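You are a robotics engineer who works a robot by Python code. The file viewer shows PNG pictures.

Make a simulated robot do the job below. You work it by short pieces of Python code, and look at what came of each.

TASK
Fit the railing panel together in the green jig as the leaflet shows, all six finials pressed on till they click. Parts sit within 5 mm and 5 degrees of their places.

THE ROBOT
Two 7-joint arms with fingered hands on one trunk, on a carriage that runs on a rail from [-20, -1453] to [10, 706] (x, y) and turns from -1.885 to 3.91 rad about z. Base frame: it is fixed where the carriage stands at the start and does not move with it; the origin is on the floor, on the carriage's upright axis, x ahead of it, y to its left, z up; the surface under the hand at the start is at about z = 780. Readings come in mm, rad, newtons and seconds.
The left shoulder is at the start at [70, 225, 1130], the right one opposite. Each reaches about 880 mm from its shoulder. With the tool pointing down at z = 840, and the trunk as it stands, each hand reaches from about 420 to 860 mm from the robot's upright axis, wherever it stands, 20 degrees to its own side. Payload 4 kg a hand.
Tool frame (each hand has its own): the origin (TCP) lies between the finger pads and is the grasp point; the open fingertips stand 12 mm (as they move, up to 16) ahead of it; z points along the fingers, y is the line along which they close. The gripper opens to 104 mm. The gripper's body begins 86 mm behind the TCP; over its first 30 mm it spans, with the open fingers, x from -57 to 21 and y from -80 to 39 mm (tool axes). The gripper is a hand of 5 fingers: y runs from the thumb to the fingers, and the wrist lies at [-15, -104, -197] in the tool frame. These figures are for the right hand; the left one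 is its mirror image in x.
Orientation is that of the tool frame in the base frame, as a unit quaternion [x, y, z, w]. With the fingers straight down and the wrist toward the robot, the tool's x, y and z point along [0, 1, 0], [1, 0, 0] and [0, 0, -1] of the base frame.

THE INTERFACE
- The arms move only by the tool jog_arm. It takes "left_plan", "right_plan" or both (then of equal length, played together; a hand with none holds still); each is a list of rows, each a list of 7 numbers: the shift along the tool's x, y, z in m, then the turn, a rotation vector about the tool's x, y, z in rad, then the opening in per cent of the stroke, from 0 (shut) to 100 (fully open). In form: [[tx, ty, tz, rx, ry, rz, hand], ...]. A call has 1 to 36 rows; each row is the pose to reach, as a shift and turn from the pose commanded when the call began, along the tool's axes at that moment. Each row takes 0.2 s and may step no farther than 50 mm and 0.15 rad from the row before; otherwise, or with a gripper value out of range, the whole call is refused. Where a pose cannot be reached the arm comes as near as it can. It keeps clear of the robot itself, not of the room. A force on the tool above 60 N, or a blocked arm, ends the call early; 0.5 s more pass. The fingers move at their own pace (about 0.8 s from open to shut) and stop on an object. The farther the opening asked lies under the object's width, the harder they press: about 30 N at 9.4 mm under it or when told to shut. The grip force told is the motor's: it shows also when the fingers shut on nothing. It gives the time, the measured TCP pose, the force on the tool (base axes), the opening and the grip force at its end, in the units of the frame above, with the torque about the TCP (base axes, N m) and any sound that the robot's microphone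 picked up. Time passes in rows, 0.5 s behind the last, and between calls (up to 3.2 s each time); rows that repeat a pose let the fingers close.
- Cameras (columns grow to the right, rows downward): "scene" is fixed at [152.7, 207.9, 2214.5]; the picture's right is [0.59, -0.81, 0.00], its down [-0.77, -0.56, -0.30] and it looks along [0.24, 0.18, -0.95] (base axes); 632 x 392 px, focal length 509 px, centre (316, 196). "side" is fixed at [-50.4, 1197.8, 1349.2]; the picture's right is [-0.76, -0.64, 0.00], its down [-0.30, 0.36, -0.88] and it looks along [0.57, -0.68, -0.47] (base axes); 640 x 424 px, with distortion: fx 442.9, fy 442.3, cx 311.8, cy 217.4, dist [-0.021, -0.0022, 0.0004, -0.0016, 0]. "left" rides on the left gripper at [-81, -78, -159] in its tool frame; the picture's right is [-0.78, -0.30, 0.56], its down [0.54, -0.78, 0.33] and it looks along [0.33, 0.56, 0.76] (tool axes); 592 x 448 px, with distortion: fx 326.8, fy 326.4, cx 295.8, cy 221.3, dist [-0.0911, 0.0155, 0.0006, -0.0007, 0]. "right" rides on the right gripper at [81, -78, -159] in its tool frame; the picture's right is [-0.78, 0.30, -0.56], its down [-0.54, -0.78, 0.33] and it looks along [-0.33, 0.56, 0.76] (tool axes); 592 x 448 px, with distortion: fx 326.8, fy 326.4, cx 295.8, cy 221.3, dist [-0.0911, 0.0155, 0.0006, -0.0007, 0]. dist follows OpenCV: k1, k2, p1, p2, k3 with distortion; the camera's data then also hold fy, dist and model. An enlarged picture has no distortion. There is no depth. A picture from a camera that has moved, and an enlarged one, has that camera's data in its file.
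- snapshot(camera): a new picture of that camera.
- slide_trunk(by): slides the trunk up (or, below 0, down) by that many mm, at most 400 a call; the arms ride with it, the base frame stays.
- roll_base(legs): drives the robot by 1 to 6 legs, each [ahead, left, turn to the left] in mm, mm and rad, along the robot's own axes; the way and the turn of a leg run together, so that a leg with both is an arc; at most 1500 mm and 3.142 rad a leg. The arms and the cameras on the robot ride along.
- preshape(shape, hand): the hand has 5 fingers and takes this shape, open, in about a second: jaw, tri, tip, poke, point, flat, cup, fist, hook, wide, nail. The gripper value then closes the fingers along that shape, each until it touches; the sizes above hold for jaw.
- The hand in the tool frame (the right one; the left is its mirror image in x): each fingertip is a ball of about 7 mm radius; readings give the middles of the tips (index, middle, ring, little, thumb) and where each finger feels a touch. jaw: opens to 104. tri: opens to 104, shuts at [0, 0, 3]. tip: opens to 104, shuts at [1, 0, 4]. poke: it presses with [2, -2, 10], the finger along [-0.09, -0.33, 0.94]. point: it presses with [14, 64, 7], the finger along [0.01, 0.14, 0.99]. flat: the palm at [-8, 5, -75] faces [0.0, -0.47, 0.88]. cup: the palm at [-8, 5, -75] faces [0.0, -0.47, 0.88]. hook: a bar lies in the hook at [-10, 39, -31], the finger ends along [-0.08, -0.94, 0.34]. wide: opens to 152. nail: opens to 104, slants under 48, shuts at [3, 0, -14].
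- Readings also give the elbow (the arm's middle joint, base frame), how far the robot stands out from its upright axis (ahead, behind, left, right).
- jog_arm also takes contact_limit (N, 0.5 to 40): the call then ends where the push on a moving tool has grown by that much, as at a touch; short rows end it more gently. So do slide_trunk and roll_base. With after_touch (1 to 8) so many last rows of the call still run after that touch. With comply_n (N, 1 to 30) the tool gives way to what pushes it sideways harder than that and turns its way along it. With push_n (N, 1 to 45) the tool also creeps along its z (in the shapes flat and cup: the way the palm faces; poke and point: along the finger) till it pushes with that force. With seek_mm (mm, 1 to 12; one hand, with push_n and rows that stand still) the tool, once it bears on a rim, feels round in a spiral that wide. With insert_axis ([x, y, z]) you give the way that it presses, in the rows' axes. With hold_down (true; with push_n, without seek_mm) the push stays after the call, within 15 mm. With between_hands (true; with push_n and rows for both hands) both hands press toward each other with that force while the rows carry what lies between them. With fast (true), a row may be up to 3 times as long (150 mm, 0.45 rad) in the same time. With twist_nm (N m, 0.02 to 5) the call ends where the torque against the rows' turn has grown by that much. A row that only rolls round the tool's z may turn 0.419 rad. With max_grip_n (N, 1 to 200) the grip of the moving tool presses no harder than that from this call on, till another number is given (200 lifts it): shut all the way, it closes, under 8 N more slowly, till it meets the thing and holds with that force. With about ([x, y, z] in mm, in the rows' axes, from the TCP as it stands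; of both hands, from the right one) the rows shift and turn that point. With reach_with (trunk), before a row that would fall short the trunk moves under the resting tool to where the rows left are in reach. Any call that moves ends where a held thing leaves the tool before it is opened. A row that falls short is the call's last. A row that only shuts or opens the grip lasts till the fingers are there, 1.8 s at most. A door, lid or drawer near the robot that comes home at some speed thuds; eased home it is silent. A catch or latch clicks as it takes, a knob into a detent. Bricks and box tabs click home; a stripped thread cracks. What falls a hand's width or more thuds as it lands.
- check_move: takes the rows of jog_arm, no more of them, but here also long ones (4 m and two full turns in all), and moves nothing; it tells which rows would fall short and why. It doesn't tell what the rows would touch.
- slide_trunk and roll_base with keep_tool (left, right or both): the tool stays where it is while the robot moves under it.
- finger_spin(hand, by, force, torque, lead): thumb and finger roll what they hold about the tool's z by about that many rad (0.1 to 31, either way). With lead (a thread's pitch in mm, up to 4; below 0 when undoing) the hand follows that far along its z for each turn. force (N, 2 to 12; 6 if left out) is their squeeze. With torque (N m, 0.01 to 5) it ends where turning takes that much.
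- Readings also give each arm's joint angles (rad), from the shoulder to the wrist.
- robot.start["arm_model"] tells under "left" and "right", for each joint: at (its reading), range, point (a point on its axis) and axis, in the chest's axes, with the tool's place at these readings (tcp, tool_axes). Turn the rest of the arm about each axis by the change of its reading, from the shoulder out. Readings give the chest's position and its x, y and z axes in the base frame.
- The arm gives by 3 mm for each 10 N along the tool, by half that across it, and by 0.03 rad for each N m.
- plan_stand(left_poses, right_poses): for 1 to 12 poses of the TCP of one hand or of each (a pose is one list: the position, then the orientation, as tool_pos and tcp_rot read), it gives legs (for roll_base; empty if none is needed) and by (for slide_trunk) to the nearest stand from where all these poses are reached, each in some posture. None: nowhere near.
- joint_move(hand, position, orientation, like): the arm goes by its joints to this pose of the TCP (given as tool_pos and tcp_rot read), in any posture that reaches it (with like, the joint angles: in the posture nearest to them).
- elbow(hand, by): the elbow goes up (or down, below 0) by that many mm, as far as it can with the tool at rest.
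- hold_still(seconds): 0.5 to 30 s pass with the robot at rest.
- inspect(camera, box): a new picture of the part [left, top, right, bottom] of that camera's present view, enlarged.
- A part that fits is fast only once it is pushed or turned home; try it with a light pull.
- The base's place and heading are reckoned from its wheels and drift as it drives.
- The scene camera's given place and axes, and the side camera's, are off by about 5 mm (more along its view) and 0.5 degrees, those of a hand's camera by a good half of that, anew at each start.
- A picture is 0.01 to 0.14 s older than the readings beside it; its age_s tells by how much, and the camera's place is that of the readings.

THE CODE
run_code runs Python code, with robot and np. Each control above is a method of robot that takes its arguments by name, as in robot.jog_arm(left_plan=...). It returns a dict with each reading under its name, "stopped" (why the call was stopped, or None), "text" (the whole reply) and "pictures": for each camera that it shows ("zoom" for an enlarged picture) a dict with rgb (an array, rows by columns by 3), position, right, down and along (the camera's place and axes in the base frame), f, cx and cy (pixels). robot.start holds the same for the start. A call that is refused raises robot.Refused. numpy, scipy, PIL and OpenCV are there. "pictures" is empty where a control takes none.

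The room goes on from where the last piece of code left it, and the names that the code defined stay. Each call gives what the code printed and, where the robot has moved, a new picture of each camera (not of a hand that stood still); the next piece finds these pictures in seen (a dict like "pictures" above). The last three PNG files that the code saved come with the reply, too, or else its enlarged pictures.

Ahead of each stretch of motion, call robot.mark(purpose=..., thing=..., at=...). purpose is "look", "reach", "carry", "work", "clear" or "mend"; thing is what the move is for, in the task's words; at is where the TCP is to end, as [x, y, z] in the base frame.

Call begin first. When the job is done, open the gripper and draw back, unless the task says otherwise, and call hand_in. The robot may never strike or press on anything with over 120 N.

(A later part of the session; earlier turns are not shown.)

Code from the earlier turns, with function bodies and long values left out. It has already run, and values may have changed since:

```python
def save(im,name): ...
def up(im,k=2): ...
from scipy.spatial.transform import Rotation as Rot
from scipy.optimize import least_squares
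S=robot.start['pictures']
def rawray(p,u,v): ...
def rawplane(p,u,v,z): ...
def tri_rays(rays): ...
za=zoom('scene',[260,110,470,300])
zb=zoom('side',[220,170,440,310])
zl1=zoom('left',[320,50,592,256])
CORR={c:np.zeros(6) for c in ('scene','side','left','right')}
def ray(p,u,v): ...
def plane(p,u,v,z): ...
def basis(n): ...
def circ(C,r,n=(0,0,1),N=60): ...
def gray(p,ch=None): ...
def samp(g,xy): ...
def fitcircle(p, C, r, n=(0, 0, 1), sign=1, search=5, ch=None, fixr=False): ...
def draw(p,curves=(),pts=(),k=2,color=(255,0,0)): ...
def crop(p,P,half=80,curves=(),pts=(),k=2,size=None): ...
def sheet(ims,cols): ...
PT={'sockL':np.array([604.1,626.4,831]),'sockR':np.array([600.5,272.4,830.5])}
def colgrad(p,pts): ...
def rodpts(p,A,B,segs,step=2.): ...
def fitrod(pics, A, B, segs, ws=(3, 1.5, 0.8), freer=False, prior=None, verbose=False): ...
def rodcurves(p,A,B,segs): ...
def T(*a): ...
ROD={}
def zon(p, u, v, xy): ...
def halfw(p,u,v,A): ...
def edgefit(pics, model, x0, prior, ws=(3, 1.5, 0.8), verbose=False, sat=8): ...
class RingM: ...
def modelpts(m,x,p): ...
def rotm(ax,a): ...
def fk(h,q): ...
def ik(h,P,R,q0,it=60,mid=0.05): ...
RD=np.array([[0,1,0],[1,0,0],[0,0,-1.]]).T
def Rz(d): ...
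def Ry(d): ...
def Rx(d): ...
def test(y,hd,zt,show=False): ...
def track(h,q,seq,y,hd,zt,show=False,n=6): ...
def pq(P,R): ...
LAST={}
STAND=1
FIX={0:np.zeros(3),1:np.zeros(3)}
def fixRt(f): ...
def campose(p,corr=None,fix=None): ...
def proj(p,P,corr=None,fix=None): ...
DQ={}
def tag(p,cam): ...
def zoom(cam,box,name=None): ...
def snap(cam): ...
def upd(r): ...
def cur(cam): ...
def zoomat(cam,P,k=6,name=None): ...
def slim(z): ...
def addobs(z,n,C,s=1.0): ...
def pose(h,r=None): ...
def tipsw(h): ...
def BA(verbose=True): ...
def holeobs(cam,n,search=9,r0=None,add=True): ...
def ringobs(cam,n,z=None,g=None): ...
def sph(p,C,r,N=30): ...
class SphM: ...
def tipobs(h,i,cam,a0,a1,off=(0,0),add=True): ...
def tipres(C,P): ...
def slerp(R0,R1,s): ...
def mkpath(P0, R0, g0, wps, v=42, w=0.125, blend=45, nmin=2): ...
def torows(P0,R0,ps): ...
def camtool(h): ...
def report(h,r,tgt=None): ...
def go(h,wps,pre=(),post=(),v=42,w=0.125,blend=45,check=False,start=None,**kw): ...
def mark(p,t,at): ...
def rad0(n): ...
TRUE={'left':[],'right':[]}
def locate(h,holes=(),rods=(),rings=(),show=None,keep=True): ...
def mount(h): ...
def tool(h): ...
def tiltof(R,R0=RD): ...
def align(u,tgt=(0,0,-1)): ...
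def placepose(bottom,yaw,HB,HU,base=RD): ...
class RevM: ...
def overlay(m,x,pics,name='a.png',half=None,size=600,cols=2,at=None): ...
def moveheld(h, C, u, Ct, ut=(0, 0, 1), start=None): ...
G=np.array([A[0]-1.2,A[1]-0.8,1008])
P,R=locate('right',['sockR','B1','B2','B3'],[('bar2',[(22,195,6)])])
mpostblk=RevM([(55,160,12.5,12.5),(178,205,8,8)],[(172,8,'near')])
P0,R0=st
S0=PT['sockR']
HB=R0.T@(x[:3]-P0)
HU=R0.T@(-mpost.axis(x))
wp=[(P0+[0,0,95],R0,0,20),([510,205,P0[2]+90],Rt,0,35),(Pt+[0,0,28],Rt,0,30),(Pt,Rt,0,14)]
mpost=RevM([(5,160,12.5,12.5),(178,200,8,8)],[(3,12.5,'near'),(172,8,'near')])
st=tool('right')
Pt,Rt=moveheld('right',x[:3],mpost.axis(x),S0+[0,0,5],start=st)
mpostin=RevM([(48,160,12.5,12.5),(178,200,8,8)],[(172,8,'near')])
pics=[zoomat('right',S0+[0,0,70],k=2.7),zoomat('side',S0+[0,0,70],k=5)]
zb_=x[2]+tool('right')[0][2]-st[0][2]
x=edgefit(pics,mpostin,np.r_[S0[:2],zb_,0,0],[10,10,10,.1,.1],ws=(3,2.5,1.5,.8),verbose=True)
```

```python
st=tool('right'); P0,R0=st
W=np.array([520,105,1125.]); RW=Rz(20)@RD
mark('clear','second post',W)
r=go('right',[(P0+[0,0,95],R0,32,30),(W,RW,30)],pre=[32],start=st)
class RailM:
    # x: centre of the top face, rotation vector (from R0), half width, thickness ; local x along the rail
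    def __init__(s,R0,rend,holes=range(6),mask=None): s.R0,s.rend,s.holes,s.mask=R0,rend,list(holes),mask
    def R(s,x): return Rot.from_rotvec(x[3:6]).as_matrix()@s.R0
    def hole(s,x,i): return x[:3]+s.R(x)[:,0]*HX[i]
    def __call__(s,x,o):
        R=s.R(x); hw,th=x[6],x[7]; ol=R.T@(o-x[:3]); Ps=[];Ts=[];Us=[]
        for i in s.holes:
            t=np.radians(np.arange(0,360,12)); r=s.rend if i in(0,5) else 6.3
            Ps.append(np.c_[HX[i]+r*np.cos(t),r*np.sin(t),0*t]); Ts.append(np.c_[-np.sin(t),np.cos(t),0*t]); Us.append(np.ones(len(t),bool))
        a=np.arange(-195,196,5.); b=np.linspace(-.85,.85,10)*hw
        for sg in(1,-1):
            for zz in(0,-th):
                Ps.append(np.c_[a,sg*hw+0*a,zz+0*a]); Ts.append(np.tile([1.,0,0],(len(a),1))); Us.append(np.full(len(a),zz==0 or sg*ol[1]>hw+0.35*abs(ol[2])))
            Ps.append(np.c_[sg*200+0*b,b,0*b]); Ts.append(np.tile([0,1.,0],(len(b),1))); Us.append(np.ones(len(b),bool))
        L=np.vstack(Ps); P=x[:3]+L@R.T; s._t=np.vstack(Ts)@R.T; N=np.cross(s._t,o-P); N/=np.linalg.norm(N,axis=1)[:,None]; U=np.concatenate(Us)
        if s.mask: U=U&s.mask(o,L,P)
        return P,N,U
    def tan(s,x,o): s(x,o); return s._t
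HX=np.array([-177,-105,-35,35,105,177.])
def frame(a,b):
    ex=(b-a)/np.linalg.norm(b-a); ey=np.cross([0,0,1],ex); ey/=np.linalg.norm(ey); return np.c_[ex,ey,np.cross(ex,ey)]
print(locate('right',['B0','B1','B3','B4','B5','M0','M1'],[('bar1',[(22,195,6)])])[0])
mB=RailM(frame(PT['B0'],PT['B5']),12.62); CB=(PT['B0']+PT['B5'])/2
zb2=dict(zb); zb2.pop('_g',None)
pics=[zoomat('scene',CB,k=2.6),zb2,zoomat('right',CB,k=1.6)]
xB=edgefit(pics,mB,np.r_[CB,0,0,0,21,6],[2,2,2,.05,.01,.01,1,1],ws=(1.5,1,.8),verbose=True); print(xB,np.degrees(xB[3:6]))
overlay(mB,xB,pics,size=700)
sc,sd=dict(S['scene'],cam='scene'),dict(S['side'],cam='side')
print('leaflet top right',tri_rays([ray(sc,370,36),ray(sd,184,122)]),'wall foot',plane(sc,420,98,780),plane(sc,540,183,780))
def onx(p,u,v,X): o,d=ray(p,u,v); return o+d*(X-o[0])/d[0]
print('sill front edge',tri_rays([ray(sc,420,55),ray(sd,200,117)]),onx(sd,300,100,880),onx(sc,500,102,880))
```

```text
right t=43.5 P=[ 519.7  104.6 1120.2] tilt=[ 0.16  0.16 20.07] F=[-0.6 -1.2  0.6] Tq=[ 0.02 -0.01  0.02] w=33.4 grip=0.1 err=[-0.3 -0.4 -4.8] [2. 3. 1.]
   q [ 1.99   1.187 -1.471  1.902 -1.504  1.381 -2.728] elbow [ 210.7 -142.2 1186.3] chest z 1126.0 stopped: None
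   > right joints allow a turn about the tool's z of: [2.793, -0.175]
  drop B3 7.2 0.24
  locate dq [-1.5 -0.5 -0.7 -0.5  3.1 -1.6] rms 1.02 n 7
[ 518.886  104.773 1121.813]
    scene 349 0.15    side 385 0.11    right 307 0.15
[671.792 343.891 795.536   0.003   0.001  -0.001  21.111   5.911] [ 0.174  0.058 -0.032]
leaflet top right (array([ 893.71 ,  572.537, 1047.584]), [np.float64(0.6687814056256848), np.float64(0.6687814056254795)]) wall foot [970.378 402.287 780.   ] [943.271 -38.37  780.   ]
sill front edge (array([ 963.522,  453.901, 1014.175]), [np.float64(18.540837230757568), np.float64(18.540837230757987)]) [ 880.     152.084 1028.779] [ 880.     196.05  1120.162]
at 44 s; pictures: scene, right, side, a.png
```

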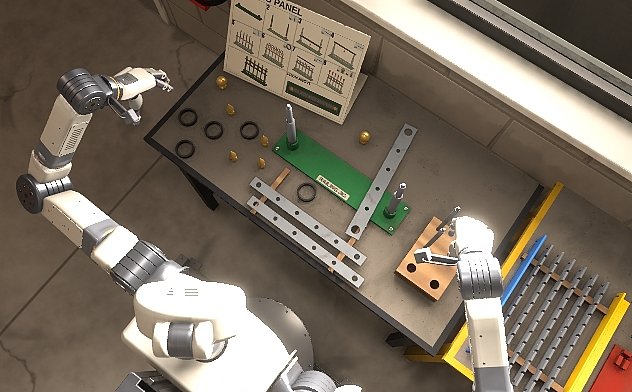

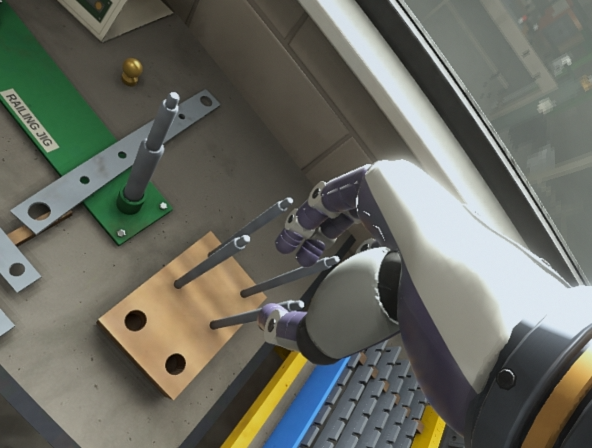

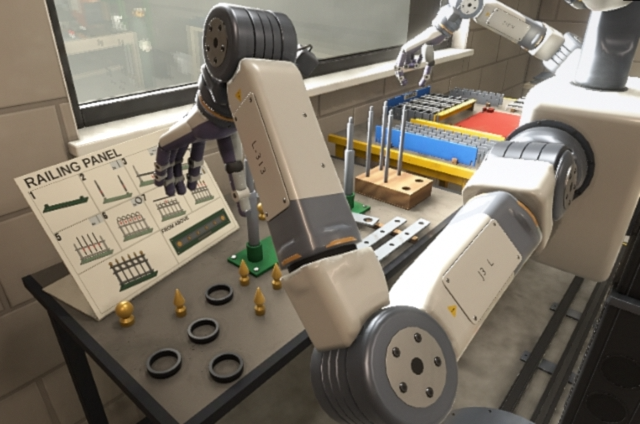

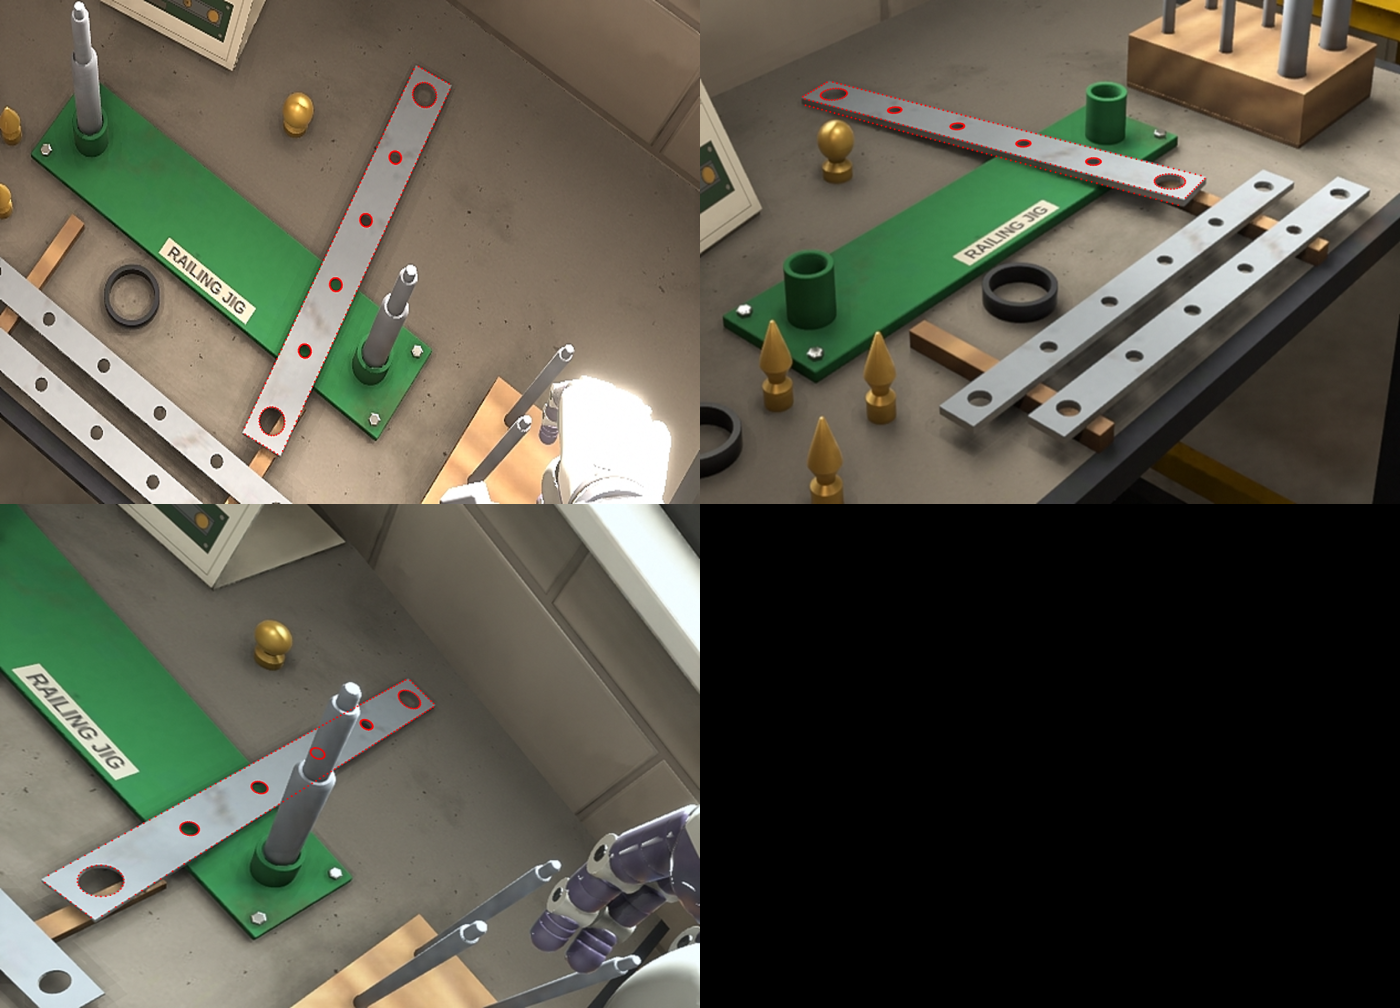

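```python
class RectM:
    def __call__(s,x,o):
        R=rotm([0,0,1],x[3]); a=np.linspace(-.95,.95,30); b=np.linspace(-.8,.8,14); Ps=[];Ts=[]
        for sg in(1,-1):
            Ps+=[np.c_[sg*x[4]+0*a,a*x[5],0*a],np.c_[b*x[4],sg*x[5]+0*b,0*b]]; Ts+=[np.tile([0,1.,0],(30,1)),np.tile([1.,0,0],(14,1))]
        P=x[:3]+np.vstack(Ps)@R.T; s._t=np.vstack(Ts)@R.T; N=np.cross(s._t,o-P); N/=np.linalg.norm(N,axis=1)[:,None]
        return P,N,np.ones(len(P),bool)
    def tan(s,x,o): s(x,o); return s._t
    def corners(s,x): return x[:3]+np.array([[i*x[4],j*x[5],0] for i in(1,-1) for j in(1,-1)])@rotm([0,0,1],x[3]).T
cs=np.array([plane(za,u/2,v/2,788.3) for u,v in((445,266),(431,285),(569,355),(556,375))]); print(cs)
mL=RectM(); g=cs.mean(0); zl1b=dict(zl1); zl1b['dq']=DQ['s0left']
pics=[zoomat('scene',g),zb2,zoomat('right',g,k=3),zl1b]
xL=edgefit(pics,mL,np.r_[g,-0.012,10,55],[2,2,2,.02,2,2],ws=(1.5,1,.8),verbose=True); print(xL); overlay(mL,xL,pics,half=150,size=350,cols=4,name='b.png')
mstand=RevM([(56,160,12.5,12.5),(178,238,8,8),(246,255,5.3,5.3)],[(172,8,'near'),(244,5.3,'near')])
XP={}
for n,cams in(('sockR',('scene','side','right')),('sockL',('scene','left'))):
    pics=[zoomat(c,PT[n]+[0,0,110],k={'scene':6,'side':4,'right':2.5,'left':2}[c]) for c in cams]
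    XP[n]=edgefit(pics,mstand,np.r_[PT[n][:2],788,0,0],[.5,.5,.5,.02,.02],ws=(2,1.5,.8),verbose=True); x=XP[n]; print(n,x,'top',x[:3]+258*mstand.axis(x))
    ROD['post'+n[-1]]=(x[:3]+258*mstand.axis(x),x[:3]+58*mstand.axis(x))
overlay(mstand,x,pics,size=600)
RB=mB.R(xB); RgB=np.c_[RB[:,0],-RB[:,1],-RB[:,2]]; GB=xB[:3]+RB[:,2]*(-3-1+3)
print(GB,RgB)
P0,R0=pose('left')
wp=[([470,600,1150],Rz(-35)@RD,70),([650,380,1100],RgB,56),(GB+RB[:,2]*70,RgB,56),(GB,RgB,56,20)]
go('left',wp,check=True)
```

```text
[[575.445 504.294 788.3  ]
 [557.782 503.858 788.3  ]
 [573.206 393.565 788.3  ]
 [555.599 392.452 788.3  ]]
    scene 88 0.05    side 88 0.1    right 88 0.07    left 88 0.16
[564.734 448.32  790.783  -0.012   9.094  55.02 ]
    scene 248 0.16    side 249 0.17    right 215 0.12
sockR [598.498 271.094 788.749  -0.002   0.001] top [ 598.106  271.246 1046.749]
    scene 242 0.1    left 157 0.38
sockL [602.384 624.53  787.641   0.003   0.003] top [ 603.157  625.394 1045.639]
[671.748 343.889 794.537] [[ 0.991  0.13  -0.043]
 [ 0.13  -0.992 -0.003]
 [-0.043 -0.003 -0.999]]
25 rows: left hand would fall short: row 13, 14, 15, 16, 17, 18, 19, 20, 21, 22, 23, 24, 25 (row 13: joint 1, 2 at its end (1 is at the shoulder); short by 21.0 mm and 0.07 rad; another posture of the arm reaches the last pose; with reach_with the robot looks for a place from which the rows are in reach)
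left fingertips at the last pose, as now bent (base frame): [[672.0, 286.0, 791.0], [689.0, 287.0, 789.0], [706.0, 289.0, 792.0], [722.0, 294.0, 810.0], [663.0, 403.0, 792.0]]
at 44 s; pictures: scene, side, b.png, a.png
```

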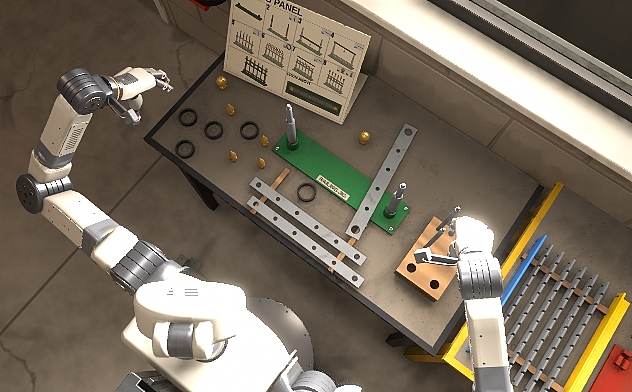

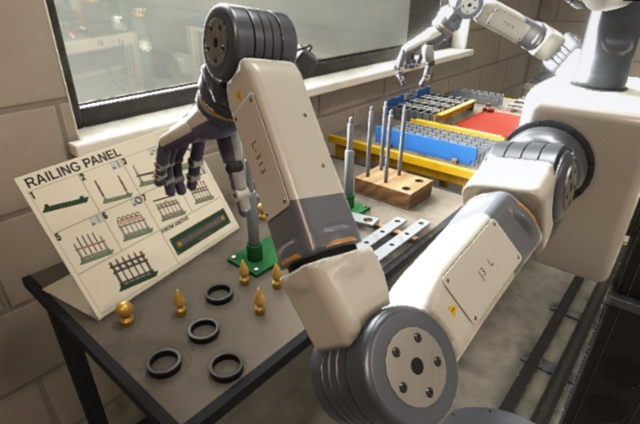

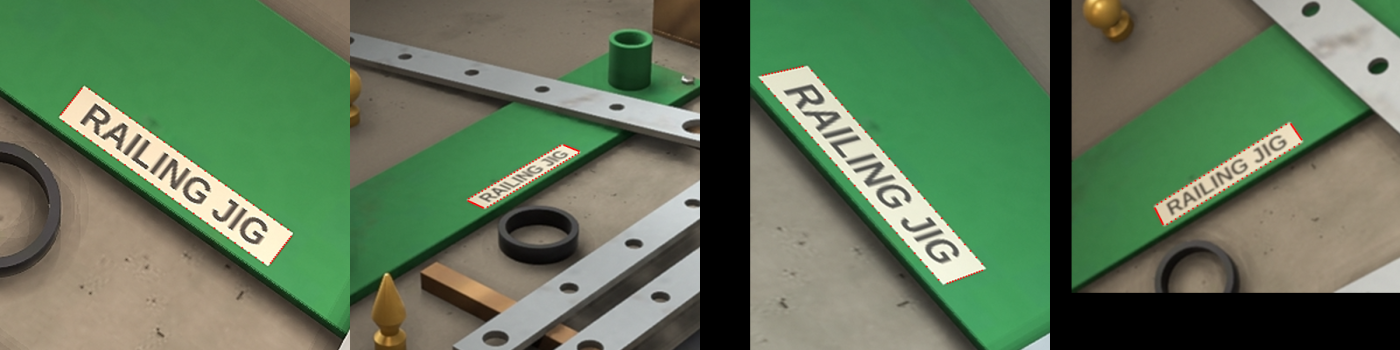

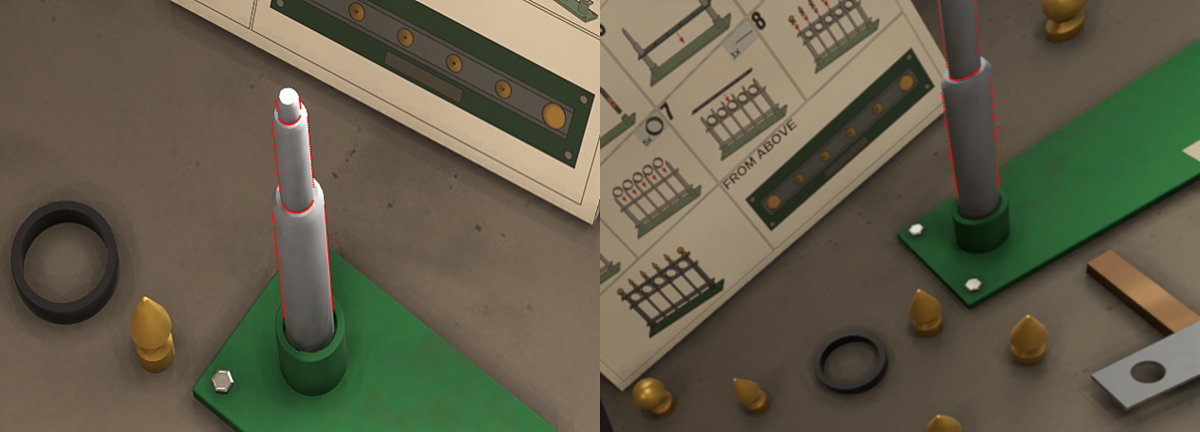

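```python
def chest(): 
    Rf,tf=fixRt(FIX[STAND]); return Rf@np.array(LAST['chest position'])+tf,Rf@np.array(LAST['chest axes']).T
def ikw(h,P,R,q0,**k):
    c,Rc=chest(); q,e,mg,pts=ik(h,Rc.T@(np.array(P,float)-c),Rc.T@R,q0,**k); return q,e,mg,pts@Rc.T+c
def fkw(h,q):
    c,Rc=chest(); p,r,pts,_=fk(h,q); return Rc@p+c,Rc@r,pts@Rc.T+c
q0=np.array(LAST['left_joint angles'])
for Pm,yw in(([560,470,1140],-60),([500,560,1160],-45)):
    Rm=Rz(yw)@RD; q1,e,mg,pts=ikw('left',Pm,Rm,[1.3,0.5,-1.0,1.5,1.4,-1.5,0.2]); print(Pm,q1.round(2),e,mg,pts[3].round())
    for s in np.linspace(0,1,9):
        p,r,pts=fkw('left',q0+(q1-q0)*s); print('  ',p.round(),r[:,2].round(2),'elbow',pts[3].round(),'wrist',pts[5].round())
```

```text
[560, 470, 1140] [ 1.74  0.61 -1.17  1.57  1.74 -1.42 -0.02] 2.887986942269773e-13 0.5863399615196567 [ 359.  798. 1182.]
   [ 391.  873. 1102.] [-0. -0. -1.] elbow [  78.  951. 1063.] wrist [ 286.  889. 1299.]
   [ 416.  853. 1077.] [ 0.   -0.14 -0.99] elbow [ 100.  943. 1032.] wrist [ 314.  905. 1268.]
   [ 450.  816. 1061.] [-0.01 -0.26 -0.97] elbow [ 134.  931. 1010.] wrist [ 352.  903. 1243.]
   [ 486.  764. 1059.] [-0.03 -0.34 -0.94] elbow [ 178.  916. 1000.] wrist [ 399.  879. 1230.]
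   [ 517.  700. 1068.] [-0.06 -0.37 -0.93] elbow [ 227.  897. 1006.] wrist [ 446.  835. 1232.]
   [ 539.  632. 1086.] [-0.09 -0.35 -0.93] elbow [ 275.  875. 1029.] wrist [ 486.  776. 1249.]
   [ 551.  566. 1106.] [-0.09 -0.27 -0.96] elbow [ 316.  851. 1068.] wrist [ 512.  706. 1277.]
   [ 556.  510. 1125.] [-0.07 -0.15 -0.99] elbow [ 346.  825. 1120.] wrist [ 522.  634. 1308.]
   [ 560.  470. 1140.] [ 0. -0. -1.] elbow [ 359.  798. 1182.] wrist [ 521.  568. 1337.]
[500, 560, 1160] [ 1.83  0.92 -1.17  1.85  1.77 -1.47  0.24] 2.31335954426011e-13 0.5383778360484819 [ 288.  875. 1191.]
   [ 391.  873. 1102.] [-0. -0. -1.] elbow [  78.  951. 1063.] wrist [ 286.  889. 1299.]
   [ 413.  846. 1089.] [ 0.01 -0.1  -0.99] elbow [ 100.  947. 1045.] wrist [ 308.  890. 1282.]
   [ 437.  809. 1085.] [ 0.01 -0.18 -0.98] elbow [ 129.  940. 1034.] wrist [ 335.  879. 1271.]
   [ 461.  765. 1089.] [ 0.   -0.24 -0.97] elbow [ 163.  932. 1032.] wrist [ 365.  856. 1270.]
   [ 480.  716. 1101.] [-0.01 -0.26 -0.97] elbow [ 200.  923. 1043.] wrist [ 394.  823. 1277.]
   [ 492.  666. 1116.] [-0.02 -0.24 -0.97] elbow [ 234.  912. 1065.] wrist [ 417.  780. 1293.]
   [ 498.  621. 1133.] [-0.03 -0.19 -0.98] elbow [ 262.  900. 1098.] wrist [ 431.  734. 1314.]
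   [ 500.  584. 1147.] [-0.02 -0.11 -0.99] elbow [ 281.  888. 1141.] wrist [ 438.  687. 1336.]
   [ 500.  560. 1160.] [ 0. -0. -1.] elbow [ 288.  875. 1191.] wrist [ 437.  644. 1357.]
at 44 s; pictures: none, as the robot has not moved
```

```python
def toread(P,R): Rf,tf=fixRt(FIX[STAND]); return [float(a) for a in Rf.T@(np.array(P,float)-tf)],[float(a) for a in Rot.from_matrix(Rf.T@R).as_quat()]
Pm,Rm=np.array([545,470,1165.]),Rz(-58)@RD
q1,e,mg,pts=ikw('left',Pm,Rm,[1.3,0.5,-1.0,1.5,1.4,-1.5,0.2])
print([fkw('left',q0+(q1-q0)*s)[0].round().tolist() for s in np.linspace(0,1,9)])
mark('reach','bottom rail',GB)
r=upd(robot.preshape(shape='tri',hand='left'))
p_,o_=toread(Pm,Rm)
r=upd(robot.joint_move(hand='left',position=p_,orientation=o_,like=[float(a) for a in q1])); report('left',r,(Pm,Rm))
wp=[([640,375,1010],RgB,60),(GB+RB[:,2]*90,RgB,56),(GB+RB[:,2]*22,RgB,56,22)]
go('left',wp+[(GB,RgB,56)],check=True)
```

```text
[[391.0, 873.0, 1102.0], [416.0, 852.0, 1079.0], [449.0, 813.0, 1067.0], [483.0, 760.0, 1069.0], [513.0, 696.0, 1082.0], [532.0, 628.0, 1104.0], [541.0, 563.0, 1127.0], [544.0, 508.0, 1148.0], [545.0, 470.0, 1165.0]]
left t=48.9 P=[ 544.5  468.7 1165.2] tilt=[ -0.08   0.08 -57.71] F=[ 0.7  0.7 -0.7] Tq=[-0.03 -0.02  0.02] w=102.0 grip=0.0 err=[-0.5 -1.3  0.2] [-1.  2.  5.]
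   q [ 1.778  0.611 -1.136  1.592  1.742 -1.468  0.059] elbow [ 354.   797.3 1192.2] chest z 1125.9 stopped: None
14 rows: every row is in reach
left fingertips at the last pose, as now bent (base frame): [[671.0, 287.0, 792.0], [688.0, 288.0, 790.0], [698.0, 356.0, 848.0], [710.0, 358.0, 854.0], [665.0, 405.0, 793.0]]
at 49 s; pictures: scene, left, side
```

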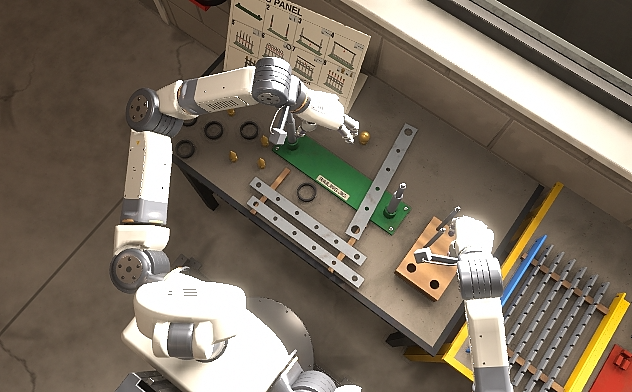

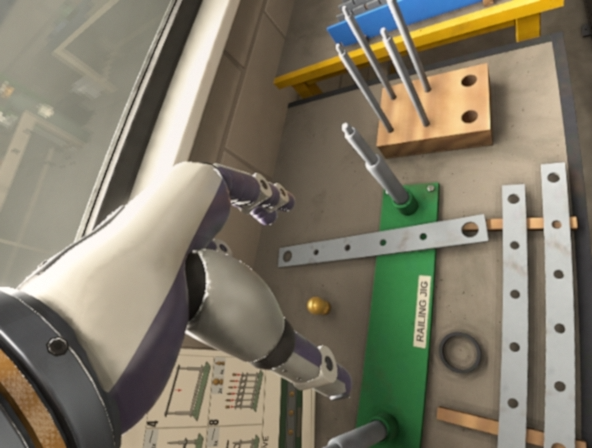

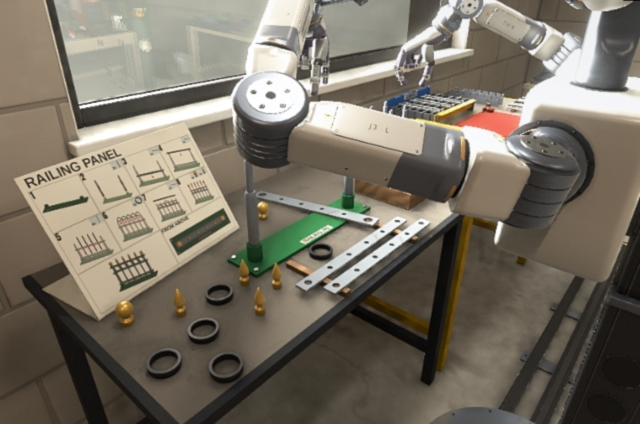

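```python
LABC=mL.corners(xL)
for i in range(4): PT['L%d'%i]=LABC[i]
def locate(h,holes=(),rods=(),rings=(),label=False,show=None,keep=True):
    p0=cur(h); dq=p0['dq']; obs=[]; ims=[]
    for n in holes:
        z=zoomat(h,PT[n],k=3.5)
        if z is None: continue
        C,r,e=fitcircle(z,PT[n],rad0(n),search=4,ch=1 if n[0]=='s' else 0); ims.append(crop(z,C,90,[circ(C,r,N=24)],size=150))
        if e<0.2 and abs(r-rad0(n))<0.3: obs.append((z,PT[n],proj(z,C),None,n))
        else: print('  drop',n,round(r,2),round(e,2))
    for n in rings:
        z=zoomat(h,PT[n],k=3)
        if z is None: continue
        m=RingM([0,0,1]); x=edgefit([z],m,np.r_[PT[n],0,0,28.1,23.42,6.9],[5,5,1e-3,1e-5,1e-5,.01,.01,.01],ws=(2.3,2,1.2,.8),sat=3)
        ims.append(crop(z,x[:3],150,[modelpts(m,x,z)],size=150)); obs.append((z,PT[n],proj(z,x[:3]),None,n))
    if label:
        z=zoomat(h,xL[:3],k=2.5)
        if z is not None:
            x=edgefit([z],mL,xL,[3,3,1,.02,.1,.1],ws=(2.5,1.5,.8)); ims.append(crop(z,x[:3],200,[modelpts(mL,x,z)],size=150))
            H,W=z['rgb'].shape[:2]
            for a,b in zip(LABC,mL.corners(x)):
                uv=proj(z,b)
                if 0<uv[0]<W and 0<uv[1]<H: obs.append((z,a,uv,None,'L'))
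    for n,segs in rods:
        A,B=ROD[n]; u=(B-A)/np.linalg.norm(B-A); t0,t1=segs[0][0],segs[-1][1]; z=zoomat(h,A+u*(t0+t1)/2,k=2.2)
        if z is None: continue
        A2,B2,_=fitrod([z],A,B,segs); u2=(B2-A2)/np.linalg.norm(B2-A2); d=proj(z,A2+u2*t1)-proj(z,A2+u2*t0); nn=np.array([-d[1],d[0]])/np.linalg.norm(d)
        ims.append(crop(z,A+u*(t0+t1)/2,200,rodcurves(z,A2,B2,segs),size=150))
        for t in(t0,t1): obs.append((z,A+u*t,proj(z,A2+u2*t),nn,n))
    if not obs: print('  no landmarks'); return tool(h)
    def res(x,pr=True):
        r=[]
        for z,P,uv,nn,n in obs:
            e=(proj(z,P,CORR[h]+x)-uv)*np.linalg.norm(P-z['position'])/z['f']/0.13
            r.append(e if nn is None else [e@nn])
        return np.concatenate(r+([x/[.6,.6,.6,.0013,.0013,.0013]] if pr else []))
    f=least_squares(res,np.zeros(6),x_scale=[1,1,1,.002,.002,.002],loss='soft_l1',f_scale=2); dq[:]=f.x
    print('  locate',h,'dq',np.r_[dq[:3],dq[3:]*1000].round(1),'rms',np.sqrt(np.mean(res(f.x,False)**2)).round(2),'n',len(obs))
    o,M=campose(p0); P,R=pose(h)
    if keep and(not TRUE[h] or TRUE[h][-1][0]!=p0['pose']): TRUE[h].append((p0['pose'],R.T@(o-P),R.T@M))
    if show and ims: save(sheet(ims,min(8,len(ims))),show)
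    return tool(h)
st=locate('left',['B0','B1','B3','B5','M0','M2','M4','T0','T3'],rings=['r5'],label=True)
# the ball behind the jig, seen from three sides
class BallM(SphM): pass
BALL={}
def fitball(g,pics):
    x=np.r_[g,15.4]
    class M_:
        def __call__(s,x,o):
            v=x[:3]-o; v/=np.linalg.norm(v); a=np.cross(v,[0,0,1]); a/=np.linalg.norm(a); b=np.cross(a,v); t=np.radians(np.arange(-20,201,5)); n=np.outer(np.cos(t),a)+np.outer(np.sin(t),b); s._t=np.cross(v,n)
            return x[:3]+n*x[3],n,np.ones(len(n),bool)
        def tan(s,x,o): s(x,o); return s._t
    m=M_(); return edgefit(pics,m,x,[3,3,3,.5],ws=(3,2,1,.8),verbose=True),m
g=np.array([745.5,462,812.5]); pics=[zoomat('left',g,k=5),zoomat('right',g,k=5),zoomat('side',g)]
BALL['b2'],m=fitball(g,pics); print(BALL['b2']); overlay(m,BALL['b2'],pics,half=90,size=300,cols=3,name='b.png')
wp=[([640,375,1010],RgB,60),(GB+RB[:,2]*90,RgB,56),(GB+RB[:,2]*7,RgB,56,20)]
r=go('left',wp,start=st); print(LAST['left_fingertips'])
P,R=locate('left',['B1','B2','B0'],rods=[('postR',[(100,195,12.5)])],label=True,show='c.png'); print(P-GB,tiltof(R,RgB))
zoomat('side',GB+[0,0,20],name='a.png')
```

```text
locate left dq [-0.2 -0.7  1.1  0.6 -2.   0.8] rms 0.78 n 14
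    left 45 0.21    right 45 0.11    side 39 0.09
[744.363 461.853 812.674  15.798]
left t=52.0 P=[672.3 343.3 800.7] tilt=[ -1.86   2.04 -83.08] F=[ 0.1  0.1 -0.1] Tq=[ 0.02  0.01 -0.02] w=58.2 grip=0.1 err=[ 0.3 -0.6 -0.8] [  1.   1. -10.]
   q [ 1.262  0.003 -1.225  0.586  1.684 -1.157 -1.031] elbow [ 399.6  599.8 1029.3] chest z 1127.7 stopped: None
   > left joints allow a turn about the tool's z of: [0.175, -2.443]
[[-8.5, 35.7, 4.3], [8.7, 36.1, 3.7], [24.8, -6.3, -55.3], [36.2, -7.3, -61.9], [0.0, -37.3, 2.5]]
  drop B0 13.03 0.06
  locate left dq [-2.5  0.3  0.9 -0.4 -1.2 -0.3] rms 0.29 n 4
[ 0.792 -0.262  6.526] [-0.05 -0.05 -0.38]
at 52 s; pictures: scene, left, side, b.png, c.png, a.png
```

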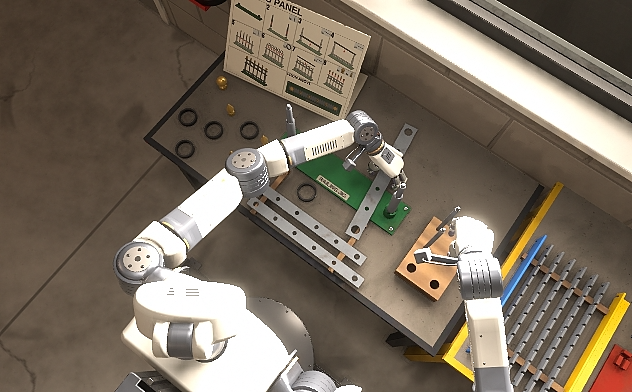

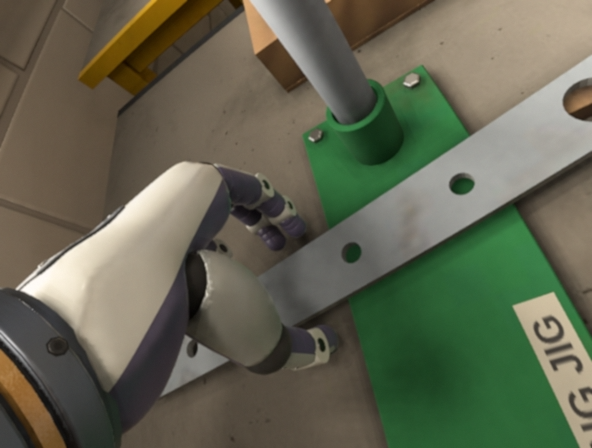

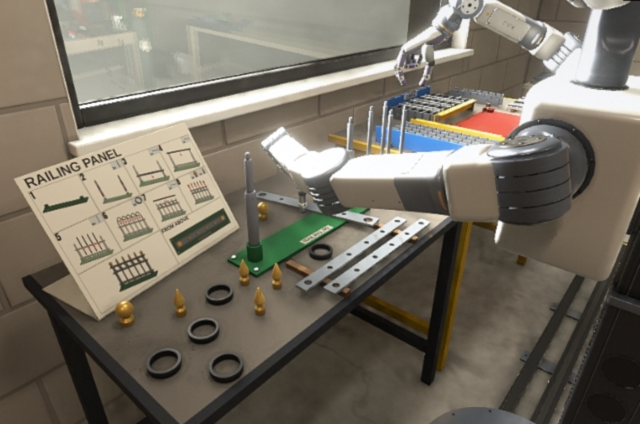

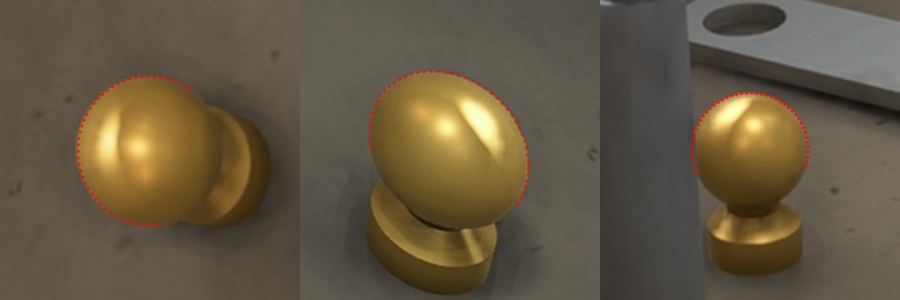

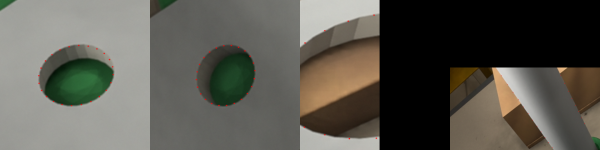

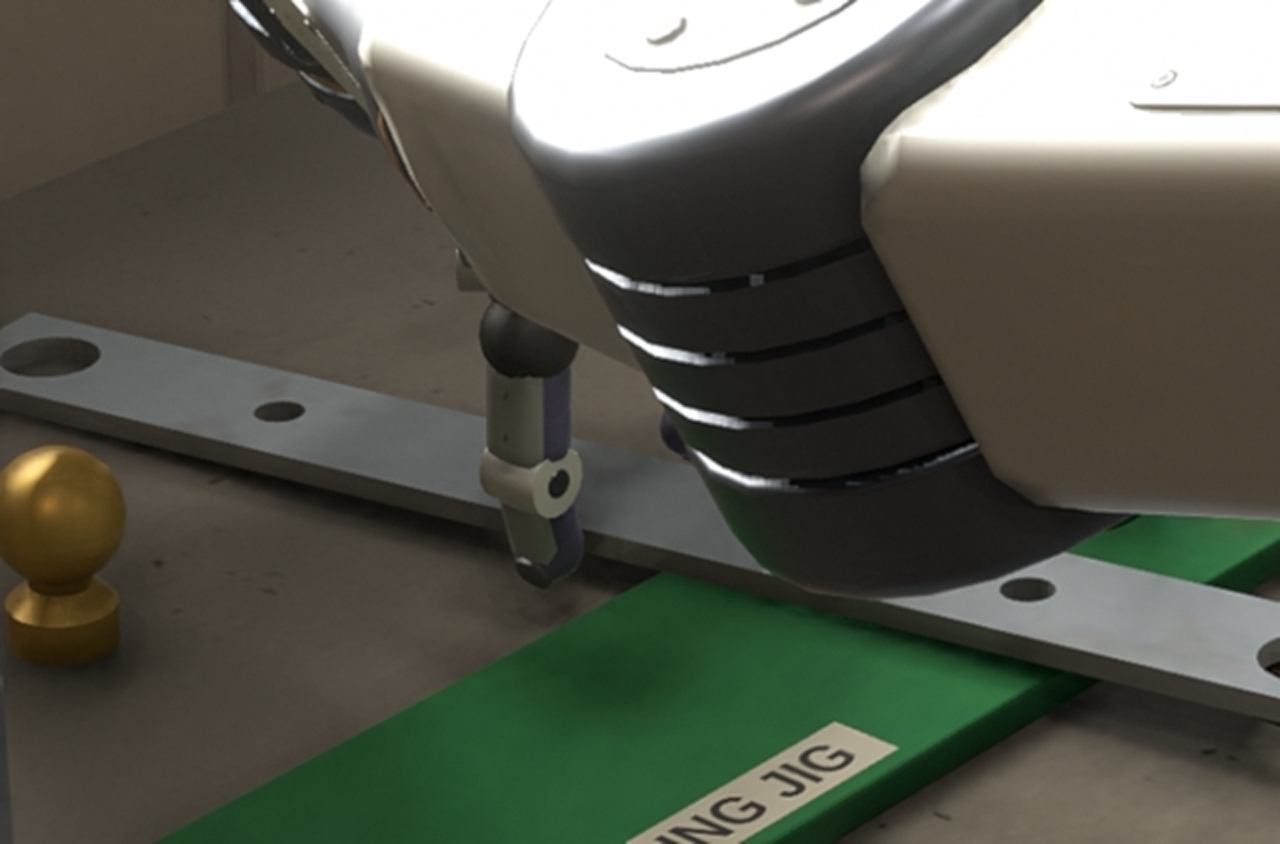

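```python
st=tool('left')
r=go('left',[(GB+RB[:,2]*0.6,RgB,54,4)],post=[54,0,0],start=st,max_grip_n=20); print(LAST['left_fingertips'])
P,R=locate('left',rods=[('postR',[(100,195,12.5)])],label=True); print(P-GB,tiltof(R,RgB))
pics=[zoomat('left',PT['B1'],k=1.5),zoomat('scene',PT['B1'],k=4),zoomat('right',CB,k=1.6)]
locate('right',['M0','M1'],[('bar1',[(22,195,6)])],label=True)
x=edgefit(pics,mB,xB,[2,2,2,.05,.05,.05,.01,.01],ws=(3,1.5,1,.8),verbose=True); print(x[:3]-xB[:3],np.degrees(x[3:6]-xB[3:6]))
overlay(mB,x,pics,size=600,cols=3)
```

```text
left t=54.7 P=[670.2 342.4 796.6] tilt=[ -1.95   2.12 -82.51] F=[-0.3 -1.7  0.7] Tq=[ 0.01  0.   -0.02] w=34.4 grip=20.2 err=[-1.6 -1.5  1.5] [2. 3. 0.]
   q [ 1.251  0.01  -1.227  0.6    1.679 -1.145 -1.019] elbow [ 401.3  601.8 1028.1] chest z 1127.7 stopped: None
   > left_mean force: [-0.1, -0.63, -0.02]
   > left_touch: [[-9.1, 20.5, 4.3], [9.3, 21.1, 3.7], -, -, [0.0, -20.3, 2.5]]
   > left joints allow a turn about the tool's z of: [0.175, -2.269]
[[-9.4, 25.3, 3.1], [8.4, 25.0, 3.9], [24.2, -7.0, -62.8], [35.8, -7.8, -68.0], [0.2, -26.1, 3.5]]
  no landmarks
[-1.38  -0.876  1.567] [0.1  0.02 0.06]
  locate right dq [-0.2  0.2  0.6  0.3  0.1  0.2] rms 2.18 n 7
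    left 158 0.1    scene 189 0.26    right 271 0.15
[ 0.361  0.332 -1.535] [-0.087  0.008 -0.026]
at 55 s; pictures: scene, left, side, a.png
```

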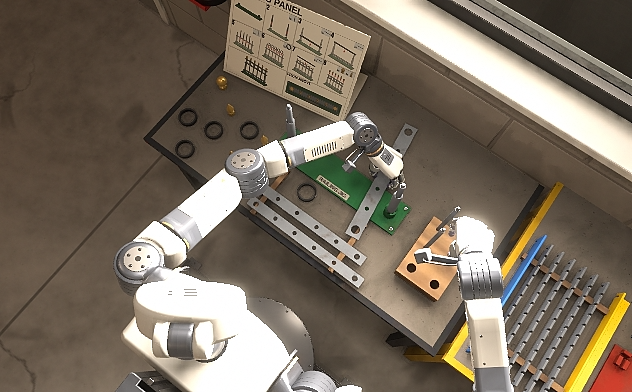

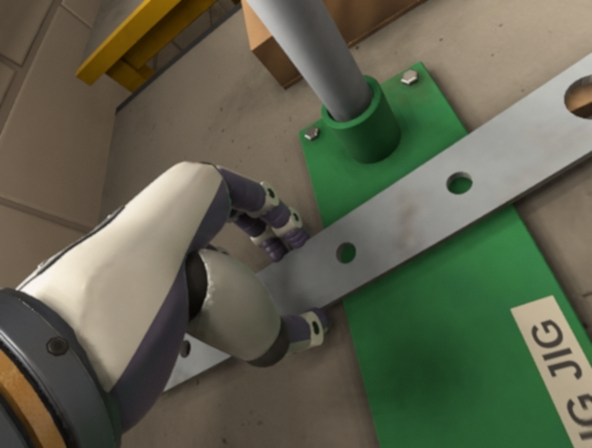

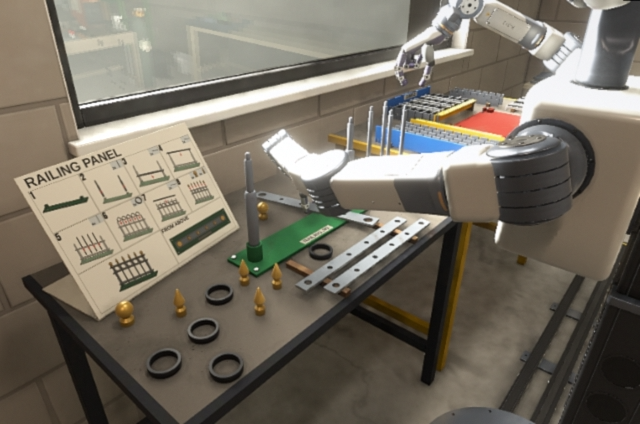

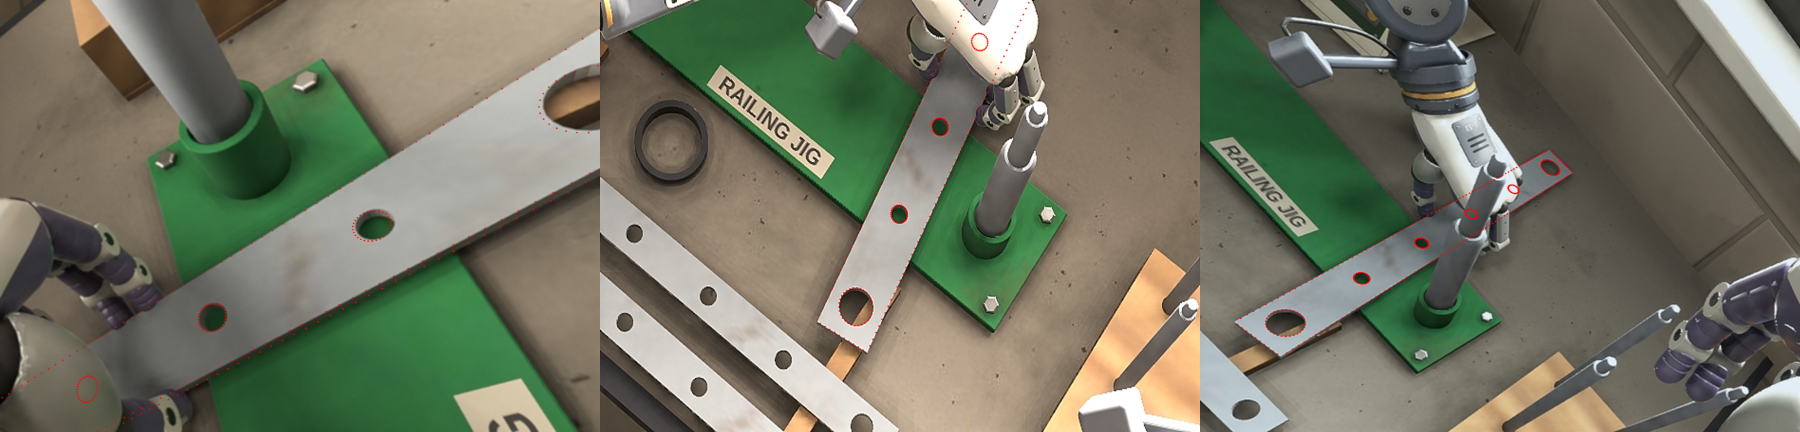

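```python
st=tool('left'); P0,R0=st
TL,TR=ROD['postL'][0],ROD['postR'][0]; MID=(TL+TR)/2; yawJ=np.degrees(np.arctan2(-(TL-TR)[0],(TL-TR)[1])); RJ=Rz(yawJ)@RD; print(MID,yawJ)
HC=R0.T@(xB[:3]-P0); print('rail centre in tool',HC)
Ph=np.r_[MID[:2],1046+10+6]-RJ@HC
wp=[(P0+[0,2,50],R0,0,16),([640,405,1000],Rz(-72)@RD,0,36),([615,435,1105],Rz(-50)@RD,0,36),(Ph+[0,0,32],Rz(-6)@RJ,0,30),(Ph,RJ,0,12)]
c=go('left',wp,start=st,w=0.1,check=True)
if 'every row' in c['text']:
    mark('carry','bottom rail',np.r_[MID[:2],836])
    r=go('left',wp,start=st,w=0.1); print(LAST['left_fingertips'])
```

```text
[ 600.632  448.32  1046.194] -0.8172145542628024
rail centre in tool [ 1.55  -0.682  0.504]
23 rows: every row is in reach
left fingertips at the last pose, as now bent (base frame): [[626.0, 439.0, 1058.0], [626.0, 457.0, 1058.0], [595.0, 473.0, 1125.0], [594.0, 484.0, 1130.0], [575.0, 449.0, 1059.0]]
left t=60.5 P=[ 600.2  449.3 1061.7] tilt=[ 0.16  0.16 -0.63] F=[-0.2  0.3 -6.6] Tq=[ 0.   -0.03 -0.02] w=33.3 grip=20.0 err=[-1.1  2.5 -0.8] [3. 3. 3.]
   q [ 1.761  0.476 -1.421  1.696  1.168 -1.55   1.183] elbow [ 378.5  759.3 1189.3] chest z 1127.7 stopped: None
   > left_touch: [[-9.1, 19.5, 4.4], [9.0, 20.7, 3.9], -, -, [0.6, -21.3, 3.3]]
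   > left joints allow a turn about the tool's z of: [2.443, -2.094]
[[-9.4, 25.3, 3.1], [8.4, 25.0, 3.9], [24.4, -5.1, -65.1], [37.5, -5.2, -71.4], [0.6, -27.1, 3.3]]
at 60 s; pictures: scene, left, side
```

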